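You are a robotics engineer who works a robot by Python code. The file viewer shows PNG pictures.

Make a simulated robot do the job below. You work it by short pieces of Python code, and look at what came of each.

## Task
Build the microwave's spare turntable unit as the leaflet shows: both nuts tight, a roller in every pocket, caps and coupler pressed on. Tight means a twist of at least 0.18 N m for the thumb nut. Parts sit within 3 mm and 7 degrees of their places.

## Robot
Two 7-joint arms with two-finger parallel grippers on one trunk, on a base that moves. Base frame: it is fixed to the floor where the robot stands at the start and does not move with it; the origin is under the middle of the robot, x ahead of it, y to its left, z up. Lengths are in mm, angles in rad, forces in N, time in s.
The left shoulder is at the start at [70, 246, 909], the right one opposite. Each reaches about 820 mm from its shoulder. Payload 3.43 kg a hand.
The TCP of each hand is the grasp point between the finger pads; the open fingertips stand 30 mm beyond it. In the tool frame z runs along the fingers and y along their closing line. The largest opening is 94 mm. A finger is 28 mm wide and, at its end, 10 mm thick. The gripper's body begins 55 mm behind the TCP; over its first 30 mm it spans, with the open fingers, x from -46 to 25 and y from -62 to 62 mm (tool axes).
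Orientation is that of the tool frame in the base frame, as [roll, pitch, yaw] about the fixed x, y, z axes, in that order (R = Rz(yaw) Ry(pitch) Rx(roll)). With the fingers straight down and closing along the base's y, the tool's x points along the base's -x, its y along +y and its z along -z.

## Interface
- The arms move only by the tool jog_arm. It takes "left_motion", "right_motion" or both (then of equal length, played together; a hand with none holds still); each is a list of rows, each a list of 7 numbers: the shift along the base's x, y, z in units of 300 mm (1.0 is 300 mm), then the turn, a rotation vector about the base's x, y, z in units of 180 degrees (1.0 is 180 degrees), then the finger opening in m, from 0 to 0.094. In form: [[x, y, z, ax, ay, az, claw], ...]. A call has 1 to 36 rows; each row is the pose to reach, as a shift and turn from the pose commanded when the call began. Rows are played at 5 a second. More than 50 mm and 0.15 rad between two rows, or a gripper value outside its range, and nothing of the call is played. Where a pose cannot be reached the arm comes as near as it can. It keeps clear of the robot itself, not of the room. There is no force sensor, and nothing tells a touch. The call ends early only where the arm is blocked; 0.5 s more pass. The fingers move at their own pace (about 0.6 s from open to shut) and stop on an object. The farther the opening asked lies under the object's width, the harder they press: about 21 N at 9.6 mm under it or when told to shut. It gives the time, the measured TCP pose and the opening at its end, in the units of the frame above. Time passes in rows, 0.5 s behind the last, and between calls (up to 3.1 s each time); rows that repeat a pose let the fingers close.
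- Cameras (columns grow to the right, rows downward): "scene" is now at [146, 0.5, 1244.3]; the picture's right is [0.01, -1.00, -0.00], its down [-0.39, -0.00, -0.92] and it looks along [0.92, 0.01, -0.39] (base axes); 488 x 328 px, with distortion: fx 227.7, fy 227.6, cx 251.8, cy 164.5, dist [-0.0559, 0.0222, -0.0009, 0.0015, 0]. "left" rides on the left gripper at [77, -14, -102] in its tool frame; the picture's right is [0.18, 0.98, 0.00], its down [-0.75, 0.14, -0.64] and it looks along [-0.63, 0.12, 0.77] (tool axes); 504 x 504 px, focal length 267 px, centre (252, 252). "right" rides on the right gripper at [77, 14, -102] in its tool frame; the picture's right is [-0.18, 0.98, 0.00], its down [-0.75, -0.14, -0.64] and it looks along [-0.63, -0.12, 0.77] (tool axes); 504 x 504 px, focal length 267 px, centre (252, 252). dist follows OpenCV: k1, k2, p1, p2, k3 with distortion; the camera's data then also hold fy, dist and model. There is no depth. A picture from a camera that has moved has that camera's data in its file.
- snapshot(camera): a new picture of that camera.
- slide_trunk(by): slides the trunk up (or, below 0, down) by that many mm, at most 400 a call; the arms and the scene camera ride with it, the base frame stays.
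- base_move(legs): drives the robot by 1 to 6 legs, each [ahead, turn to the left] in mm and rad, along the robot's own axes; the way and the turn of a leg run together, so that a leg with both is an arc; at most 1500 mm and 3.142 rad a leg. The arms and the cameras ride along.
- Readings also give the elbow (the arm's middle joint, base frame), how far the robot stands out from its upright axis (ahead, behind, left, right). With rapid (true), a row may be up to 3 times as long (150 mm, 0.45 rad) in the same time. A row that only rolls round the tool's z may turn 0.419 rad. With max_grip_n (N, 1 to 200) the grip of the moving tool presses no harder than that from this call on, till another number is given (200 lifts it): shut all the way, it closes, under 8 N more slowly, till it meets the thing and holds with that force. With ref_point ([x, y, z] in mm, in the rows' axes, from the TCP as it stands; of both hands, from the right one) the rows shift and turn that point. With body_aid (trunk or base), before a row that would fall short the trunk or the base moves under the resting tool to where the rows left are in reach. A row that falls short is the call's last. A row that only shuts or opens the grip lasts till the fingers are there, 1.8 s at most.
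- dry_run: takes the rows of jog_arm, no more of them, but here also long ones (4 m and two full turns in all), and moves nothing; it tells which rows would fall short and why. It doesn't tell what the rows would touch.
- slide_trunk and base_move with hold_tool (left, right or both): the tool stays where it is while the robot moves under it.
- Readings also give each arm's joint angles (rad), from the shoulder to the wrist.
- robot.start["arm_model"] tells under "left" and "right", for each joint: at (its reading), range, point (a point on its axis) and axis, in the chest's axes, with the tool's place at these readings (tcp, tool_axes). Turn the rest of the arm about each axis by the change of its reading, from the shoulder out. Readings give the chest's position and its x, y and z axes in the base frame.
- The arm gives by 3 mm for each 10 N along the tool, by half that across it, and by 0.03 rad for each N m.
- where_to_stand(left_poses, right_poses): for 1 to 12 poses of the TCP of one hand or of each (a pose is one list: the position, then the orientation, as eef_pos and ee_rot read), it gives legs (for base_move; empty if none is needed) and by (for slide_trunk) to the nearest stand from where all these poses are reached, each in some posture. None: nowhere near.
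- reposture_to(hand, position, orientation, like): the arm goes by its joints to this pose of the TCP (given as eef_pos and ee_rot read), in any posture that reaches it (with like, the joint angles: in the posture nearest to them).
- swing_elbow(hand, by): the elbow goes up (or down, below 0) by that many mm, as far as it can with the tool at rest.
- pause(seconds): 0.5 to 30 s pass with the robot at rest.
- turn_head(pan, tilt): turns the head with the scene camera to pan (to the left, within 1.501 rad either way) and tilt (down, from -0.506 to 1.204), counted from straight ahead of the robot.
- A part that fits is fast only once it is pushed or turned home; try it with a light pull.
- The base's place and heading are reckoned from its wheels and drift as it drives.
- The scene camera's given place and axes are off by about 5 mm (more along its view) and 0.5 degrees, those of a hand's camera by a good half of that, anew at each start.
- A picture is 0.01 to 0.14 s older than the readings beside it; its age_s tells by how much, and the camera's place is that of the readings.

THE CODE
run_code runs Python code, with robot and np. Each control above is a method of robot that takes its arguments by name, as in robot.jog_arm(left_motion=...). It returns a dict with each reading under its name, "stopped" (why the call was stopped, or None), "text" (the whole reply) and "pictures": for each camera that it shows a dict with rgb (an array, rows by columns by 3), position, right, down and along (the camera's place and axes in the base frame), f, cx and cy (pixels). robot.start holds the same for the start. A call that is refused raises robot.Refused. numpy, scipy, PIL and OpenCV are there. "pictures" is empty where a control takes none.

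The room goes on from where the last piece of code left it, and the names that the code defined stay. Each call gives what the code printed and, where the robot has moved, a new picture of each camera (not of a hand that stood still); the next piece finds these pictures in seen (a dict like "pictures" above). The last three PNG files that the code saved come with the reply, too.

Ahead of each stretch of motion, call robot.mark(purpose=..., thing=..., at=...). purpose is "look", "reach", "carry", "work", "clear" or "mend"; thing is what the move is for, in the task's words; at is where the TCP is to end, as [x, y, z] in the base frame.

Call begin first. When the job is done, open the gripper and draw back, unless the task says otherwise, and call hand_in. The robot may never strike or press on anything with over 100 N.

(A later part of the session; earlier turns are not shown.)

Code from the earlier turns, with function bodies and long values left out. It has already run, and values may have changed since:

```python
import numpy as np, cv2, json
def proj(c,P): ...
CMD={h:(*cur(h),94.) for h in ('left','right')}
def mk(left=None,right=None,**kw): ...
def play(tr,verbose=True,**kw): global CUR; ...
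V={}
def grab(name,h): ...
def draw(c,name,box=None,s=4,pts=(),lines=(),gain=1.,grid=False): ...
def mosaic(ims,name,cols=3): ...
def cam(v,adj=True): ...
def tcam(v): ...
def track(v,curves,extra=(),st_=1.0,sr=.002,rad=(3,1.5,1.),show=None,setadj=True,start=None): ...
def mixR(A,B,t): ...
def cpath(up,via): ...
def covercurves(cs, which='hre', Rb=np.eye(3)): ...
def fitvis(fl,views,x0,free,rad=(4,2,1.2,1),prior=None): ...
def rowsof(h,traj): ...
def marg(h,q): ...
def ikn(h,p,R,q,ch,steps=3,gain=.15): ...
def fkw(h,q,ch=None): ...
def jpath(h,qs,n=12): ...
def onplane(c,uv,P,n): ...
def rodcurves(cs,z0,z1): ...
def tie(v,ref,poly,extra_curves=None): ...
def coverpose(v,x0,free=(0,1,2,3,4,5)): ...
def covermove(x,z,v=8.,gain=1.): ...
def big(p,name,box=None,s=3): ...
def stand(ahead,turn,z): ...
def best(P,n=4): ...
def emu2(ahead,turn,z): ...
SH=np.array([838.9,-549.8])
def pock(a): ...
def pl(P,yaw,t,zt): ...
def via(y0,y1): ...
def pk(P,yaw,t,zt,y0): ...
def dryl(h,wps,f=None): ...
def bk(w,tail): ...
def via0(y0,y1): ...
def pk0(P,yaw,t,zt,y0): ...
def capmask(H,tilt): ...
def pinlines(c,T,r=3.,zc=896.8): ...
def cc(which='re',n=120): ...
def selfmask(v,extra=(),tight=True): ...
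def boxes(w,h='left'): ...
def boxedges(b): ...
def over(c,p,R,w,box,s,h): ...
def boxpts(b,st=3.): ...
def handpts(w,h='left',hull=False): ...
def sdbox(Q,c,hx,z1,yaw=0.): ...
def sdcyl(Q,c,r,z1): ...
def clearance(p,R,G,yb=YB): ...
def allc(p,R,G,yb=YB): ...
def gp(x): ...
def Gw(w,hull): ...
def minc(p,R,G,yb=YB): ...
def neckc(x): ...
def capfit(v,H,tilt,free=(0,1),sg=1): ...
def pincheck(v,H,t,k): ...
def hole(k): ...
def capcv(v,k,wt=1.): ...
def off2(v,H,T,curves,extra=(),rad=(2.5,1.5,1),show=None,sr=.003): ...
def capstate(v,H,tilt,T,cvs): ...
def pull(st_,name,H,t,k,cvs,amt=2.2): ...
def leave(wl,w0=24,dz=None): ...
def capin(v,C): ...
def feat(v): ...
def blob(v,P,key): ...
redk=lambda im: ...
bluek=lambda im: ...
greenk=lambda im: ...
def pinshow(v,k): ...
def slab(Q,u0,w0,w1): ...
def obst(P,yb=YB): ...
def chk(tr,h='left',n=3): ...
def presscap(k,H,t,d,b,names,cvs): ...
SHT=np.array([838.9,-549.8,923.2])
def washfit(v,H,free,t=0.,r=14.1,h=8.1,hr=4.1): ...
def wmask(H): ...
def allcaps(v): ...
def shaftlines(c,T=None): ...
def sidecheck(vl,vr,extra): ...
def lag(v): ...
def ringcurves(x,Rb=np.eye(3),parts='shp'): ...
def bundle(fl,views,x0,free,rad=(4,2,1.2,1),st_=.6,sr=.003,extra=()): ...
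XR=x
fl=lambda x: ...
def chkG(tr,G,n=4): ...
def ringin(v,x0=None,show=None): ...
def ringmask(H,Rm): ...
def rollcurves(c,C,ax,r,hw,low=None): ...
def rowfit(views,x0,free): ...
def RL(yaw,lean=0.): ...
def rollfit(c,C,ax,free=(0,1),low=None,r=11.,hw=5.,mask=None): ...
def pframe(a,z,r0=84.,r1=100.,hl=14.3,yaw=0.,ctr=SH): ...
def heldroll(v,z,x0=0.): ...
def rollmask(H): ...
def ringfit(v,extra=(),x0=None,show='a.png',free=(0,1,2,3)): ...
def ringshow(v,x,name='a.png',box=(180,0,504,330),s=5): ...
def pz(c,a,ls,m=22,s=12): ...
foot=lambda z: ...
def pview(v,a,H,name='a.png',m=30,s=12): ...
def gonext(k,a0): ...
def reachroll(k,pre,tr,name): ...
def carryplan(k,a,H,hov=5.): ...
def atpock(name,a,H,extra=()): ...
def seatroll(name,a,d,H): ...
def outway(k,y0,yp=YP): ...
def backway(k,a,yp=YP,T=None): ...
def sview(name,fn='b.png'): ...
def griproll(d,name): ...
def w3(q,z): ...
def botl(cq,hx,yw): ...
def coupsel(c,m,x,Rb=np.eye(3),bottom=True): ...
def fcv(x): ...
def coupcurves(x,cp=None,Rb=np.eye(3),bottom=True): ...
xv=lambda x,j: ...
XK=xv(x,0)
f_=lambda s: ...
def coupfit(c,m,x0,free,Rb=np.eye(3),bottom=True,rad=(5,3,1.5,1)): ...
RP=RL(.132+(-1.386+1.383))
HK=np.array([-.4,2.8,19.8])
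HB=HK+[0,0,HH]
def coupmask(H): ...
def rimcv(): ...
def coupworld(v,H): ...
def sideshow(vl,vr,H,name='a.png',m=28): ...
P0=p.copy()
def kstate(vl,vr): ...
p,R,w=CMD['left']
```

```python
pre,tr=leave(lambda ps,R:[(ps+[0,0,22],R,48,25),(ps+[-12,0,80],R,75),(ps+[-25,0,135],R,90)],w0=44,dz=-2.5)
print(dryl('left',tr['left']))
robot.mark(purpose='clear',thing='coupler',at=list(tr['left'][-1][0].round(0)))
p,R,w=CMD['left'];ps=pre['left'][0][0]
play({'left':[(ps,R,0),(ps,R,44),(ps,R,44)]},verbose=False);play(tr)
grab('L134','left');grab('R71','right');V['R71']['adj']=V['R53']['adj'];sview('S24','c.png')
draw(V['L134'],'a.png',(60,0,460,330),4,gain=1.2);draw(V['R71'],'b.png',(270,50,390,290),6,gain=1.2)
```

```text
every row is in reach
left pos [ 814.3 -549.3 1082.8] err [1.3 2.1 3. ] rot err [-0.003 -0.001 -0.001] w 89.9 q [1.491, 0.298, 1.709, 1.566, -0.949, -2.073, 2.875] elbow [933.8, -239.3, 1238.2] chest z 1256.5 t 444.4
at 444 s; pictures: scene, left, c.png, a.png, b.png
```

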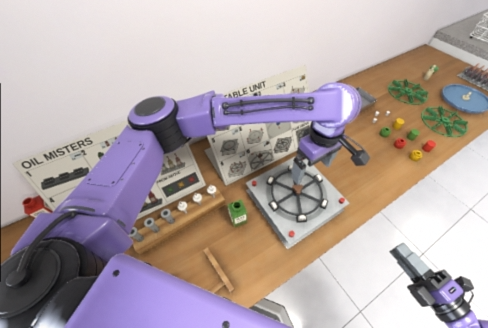

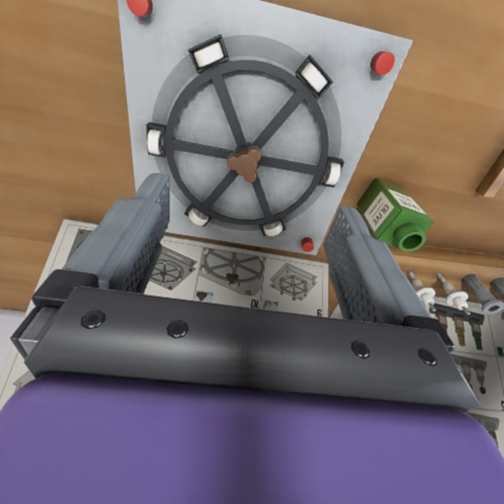

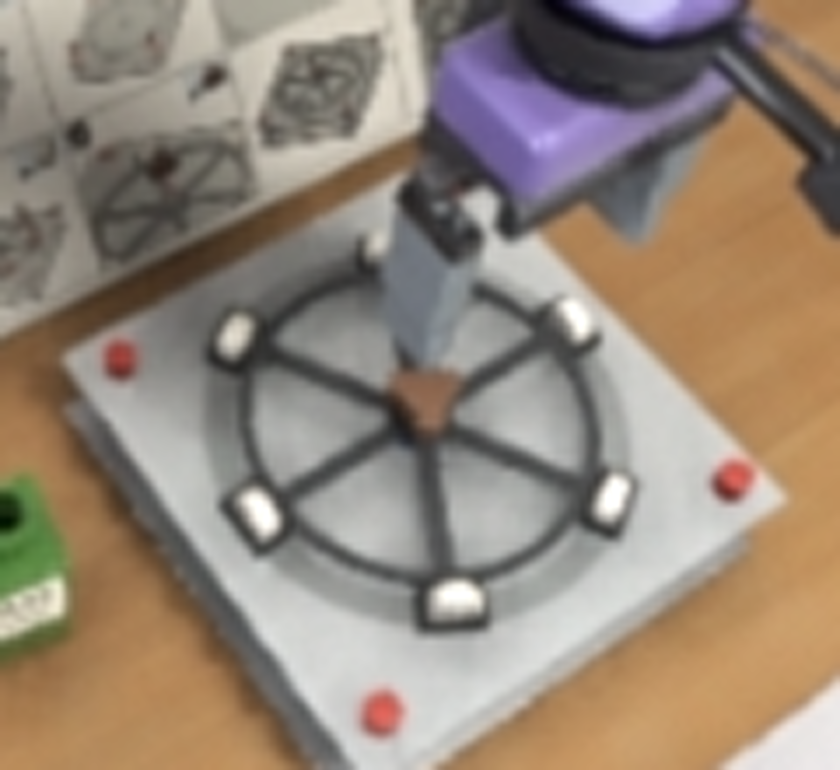

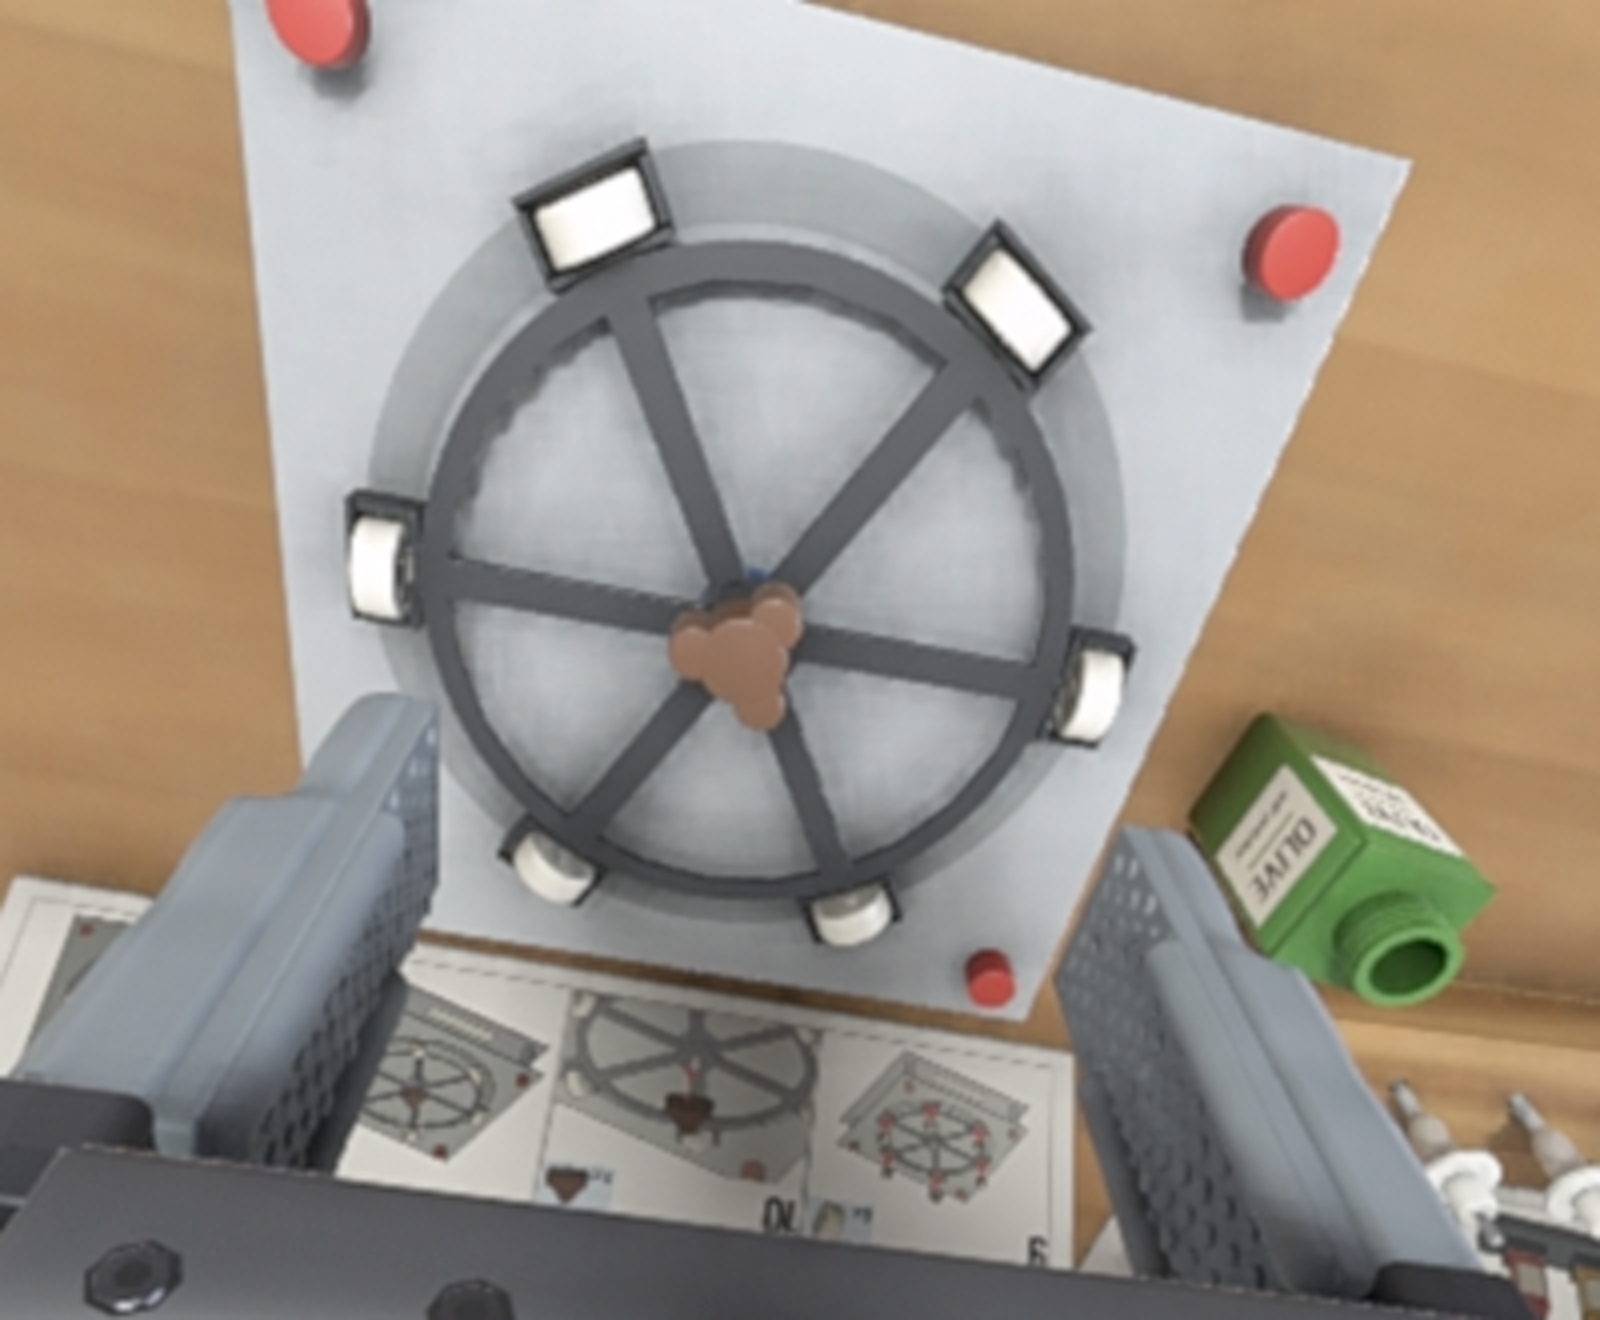

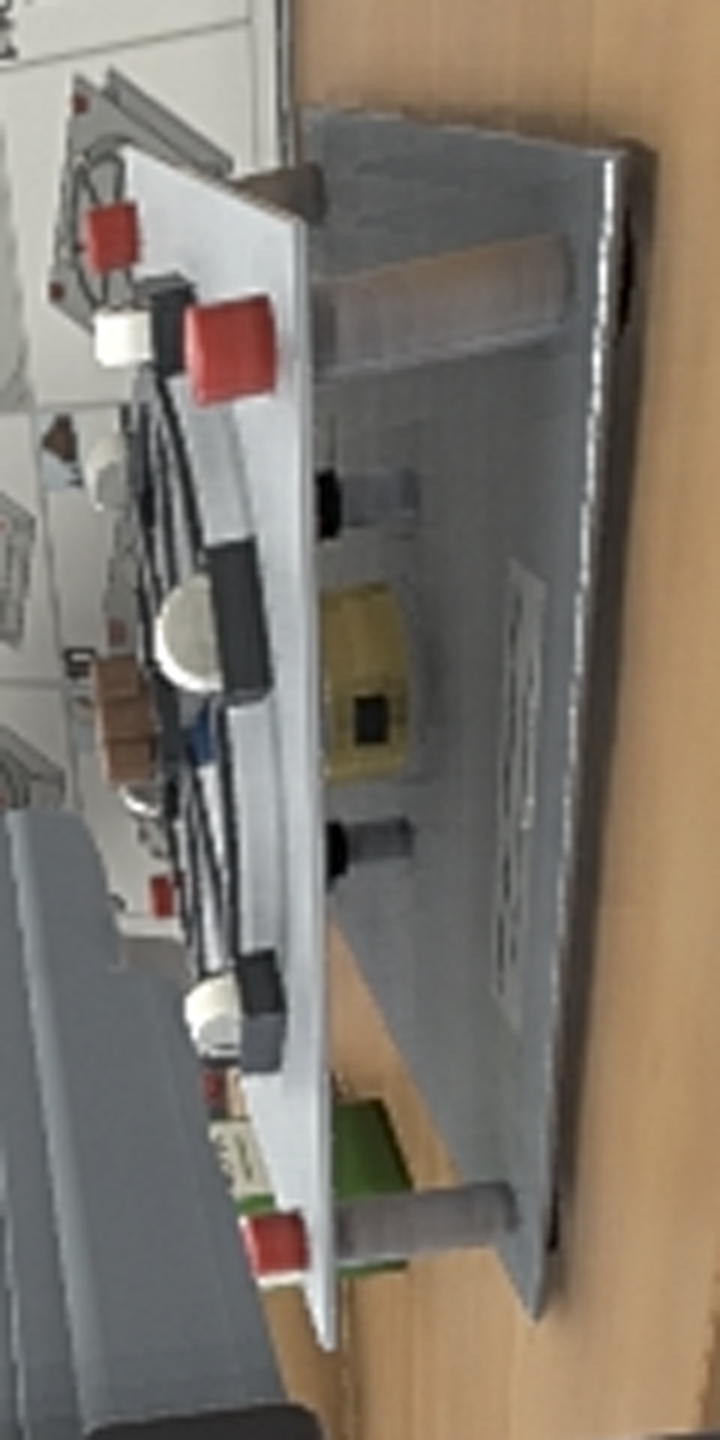

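```python
v='L134'
p,R,x,n=track(v,cc('e')+allcaps(v)+rimcv(),(),st_=2,sr=.003,rad=(3,1.5,1));print(x,n)
c=cam(v);m=selfmask(v)
x0=XR.copy();x0[:4]=[SH[0],SH[1],895.6,.132+np.pi/2]
xr,_=fitvis(lambda x:ringcurves(x,parts='s'),[(c,m)],x0,(0,1,3));print('ring',xr[:2]-SH,np.degrees(xr[3]-np.pi/2-.132))
xk,f=coupfit(c,m,np.r_[SH,927.5,-1.439,XK[4:]],[0,1,3],rad=(3,2,1.5,1));print('coupler',xk[:2]-SH,np.degrees(xk[3]+1.439))
ims=[];r_=cam('R71');ls=[]
for a in range(6):
    an=.132+np.pi/2+a*np.pi/3;ax=np.array([np.cos(an),np.sin(an),0]);C0=np.r_[pock(a),908]
    C,x,f=rollfit(c,C0,ax,free=(0,1,3));print(a,'radial, along, yaw',x[[0,1]].round(1),np.degrees(x[3]).round(1))
    e1=np.cross([0,0,1],ax);t=np.linspace(0,np.pi,24)
    L=[C0+s*5*ax+11*(np.outer(np.cos(t),e1)+np.outer(np.sin(t),[0,0,1])) for s in(-1,1)];ls+=L
    uv=proj(c,np.array([C0]*2))[0];ims.append(draw(c,None,(uv[0]-24,uv[1]-24,uv[0]+24,uv[1]+24),10,lines=[proj(c,P) for P in L]))
mosaic(ims,'a.png',3)
draw(r_,'b.png',(275,85,330,245),9,lines=[proj(r_,P) for P in ls],gain=1.2)
```

```text
[ 0.217  0.928  0.518 -3.522  0.517  7.492] 457
rms 0.233 med 0.144
ring [-0.642  0.762] 0.4034029595409168
rms 0.347 med 0.167
rms 0.244 med 0.16
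coupler [-0.244  0.225] 0.22862978324088673
0 radial, along, yaw [0.5 1.4] 1.1
1 radial, along, yaw [0.5 0.7] 0.5
2 radial, along, yaw [-0.8 -0.5] -0.1
3 radial, along, yaw [-1.2  1. ] 1.5
4 radial, along, yaw [-1.7  1.9] 1.7
5 radial, along, yaw [-0.9  1.9] 1.0
at 444 s; pictures: a.png, b.png
```

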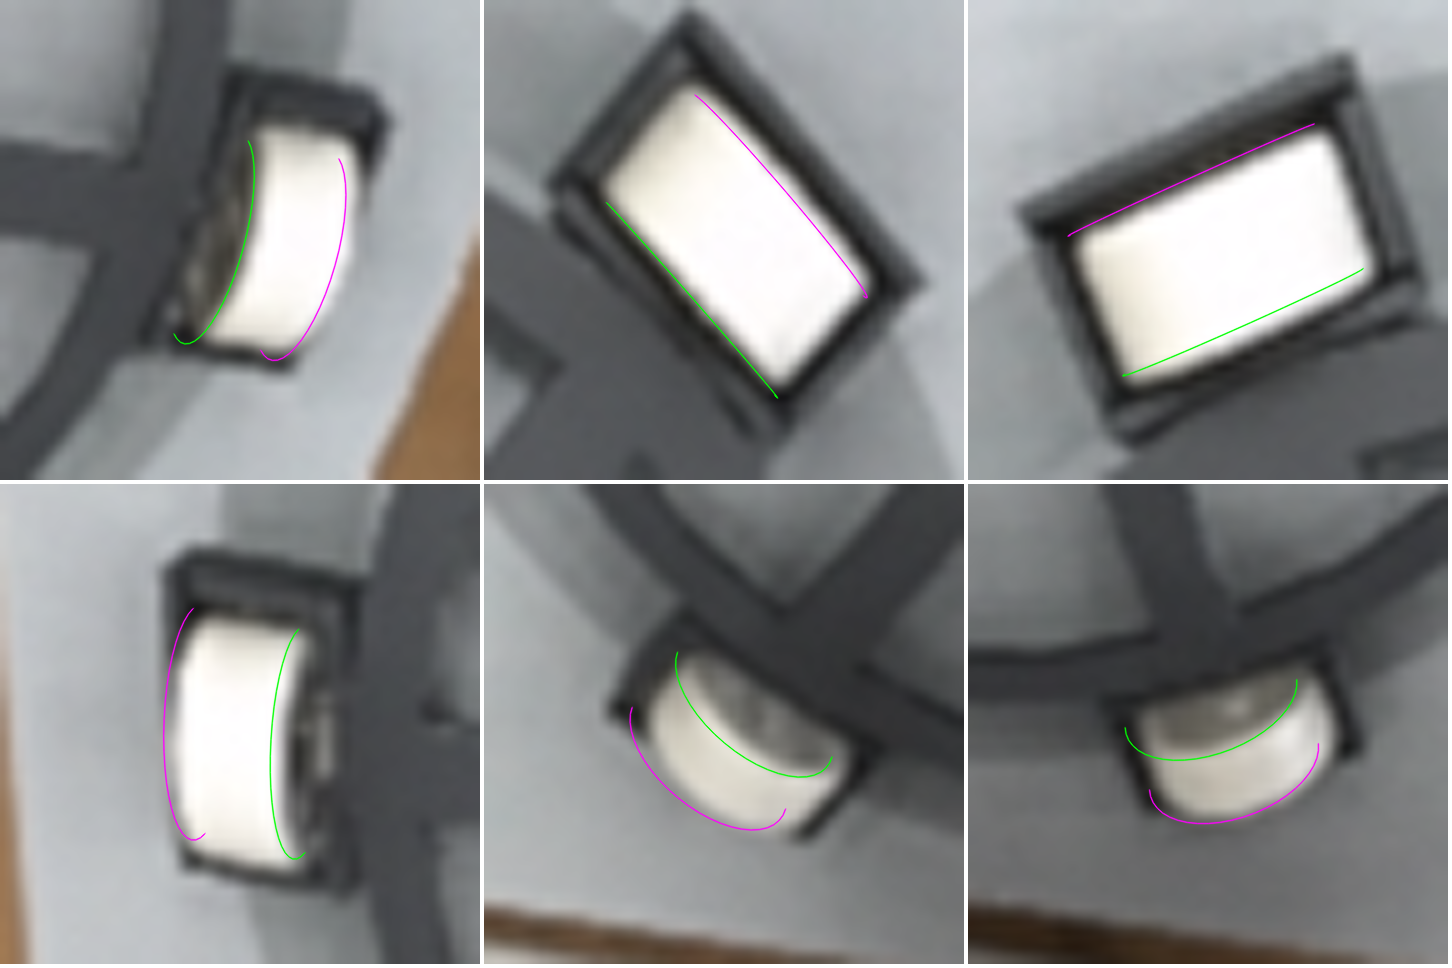

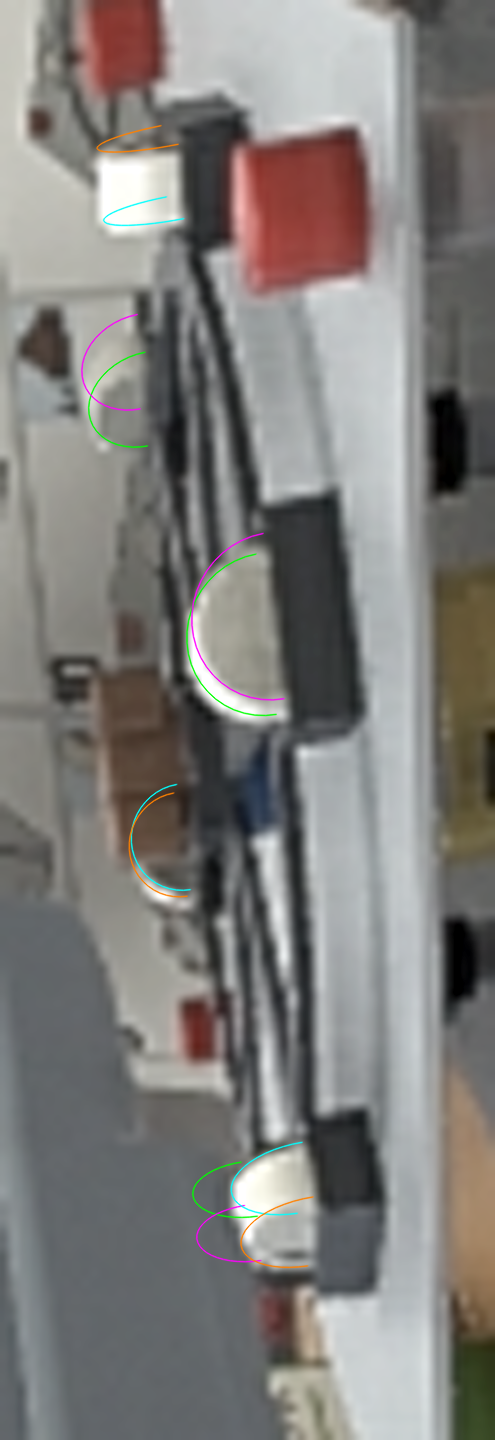

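Request:
hand_in()

```text
Handed in.
```

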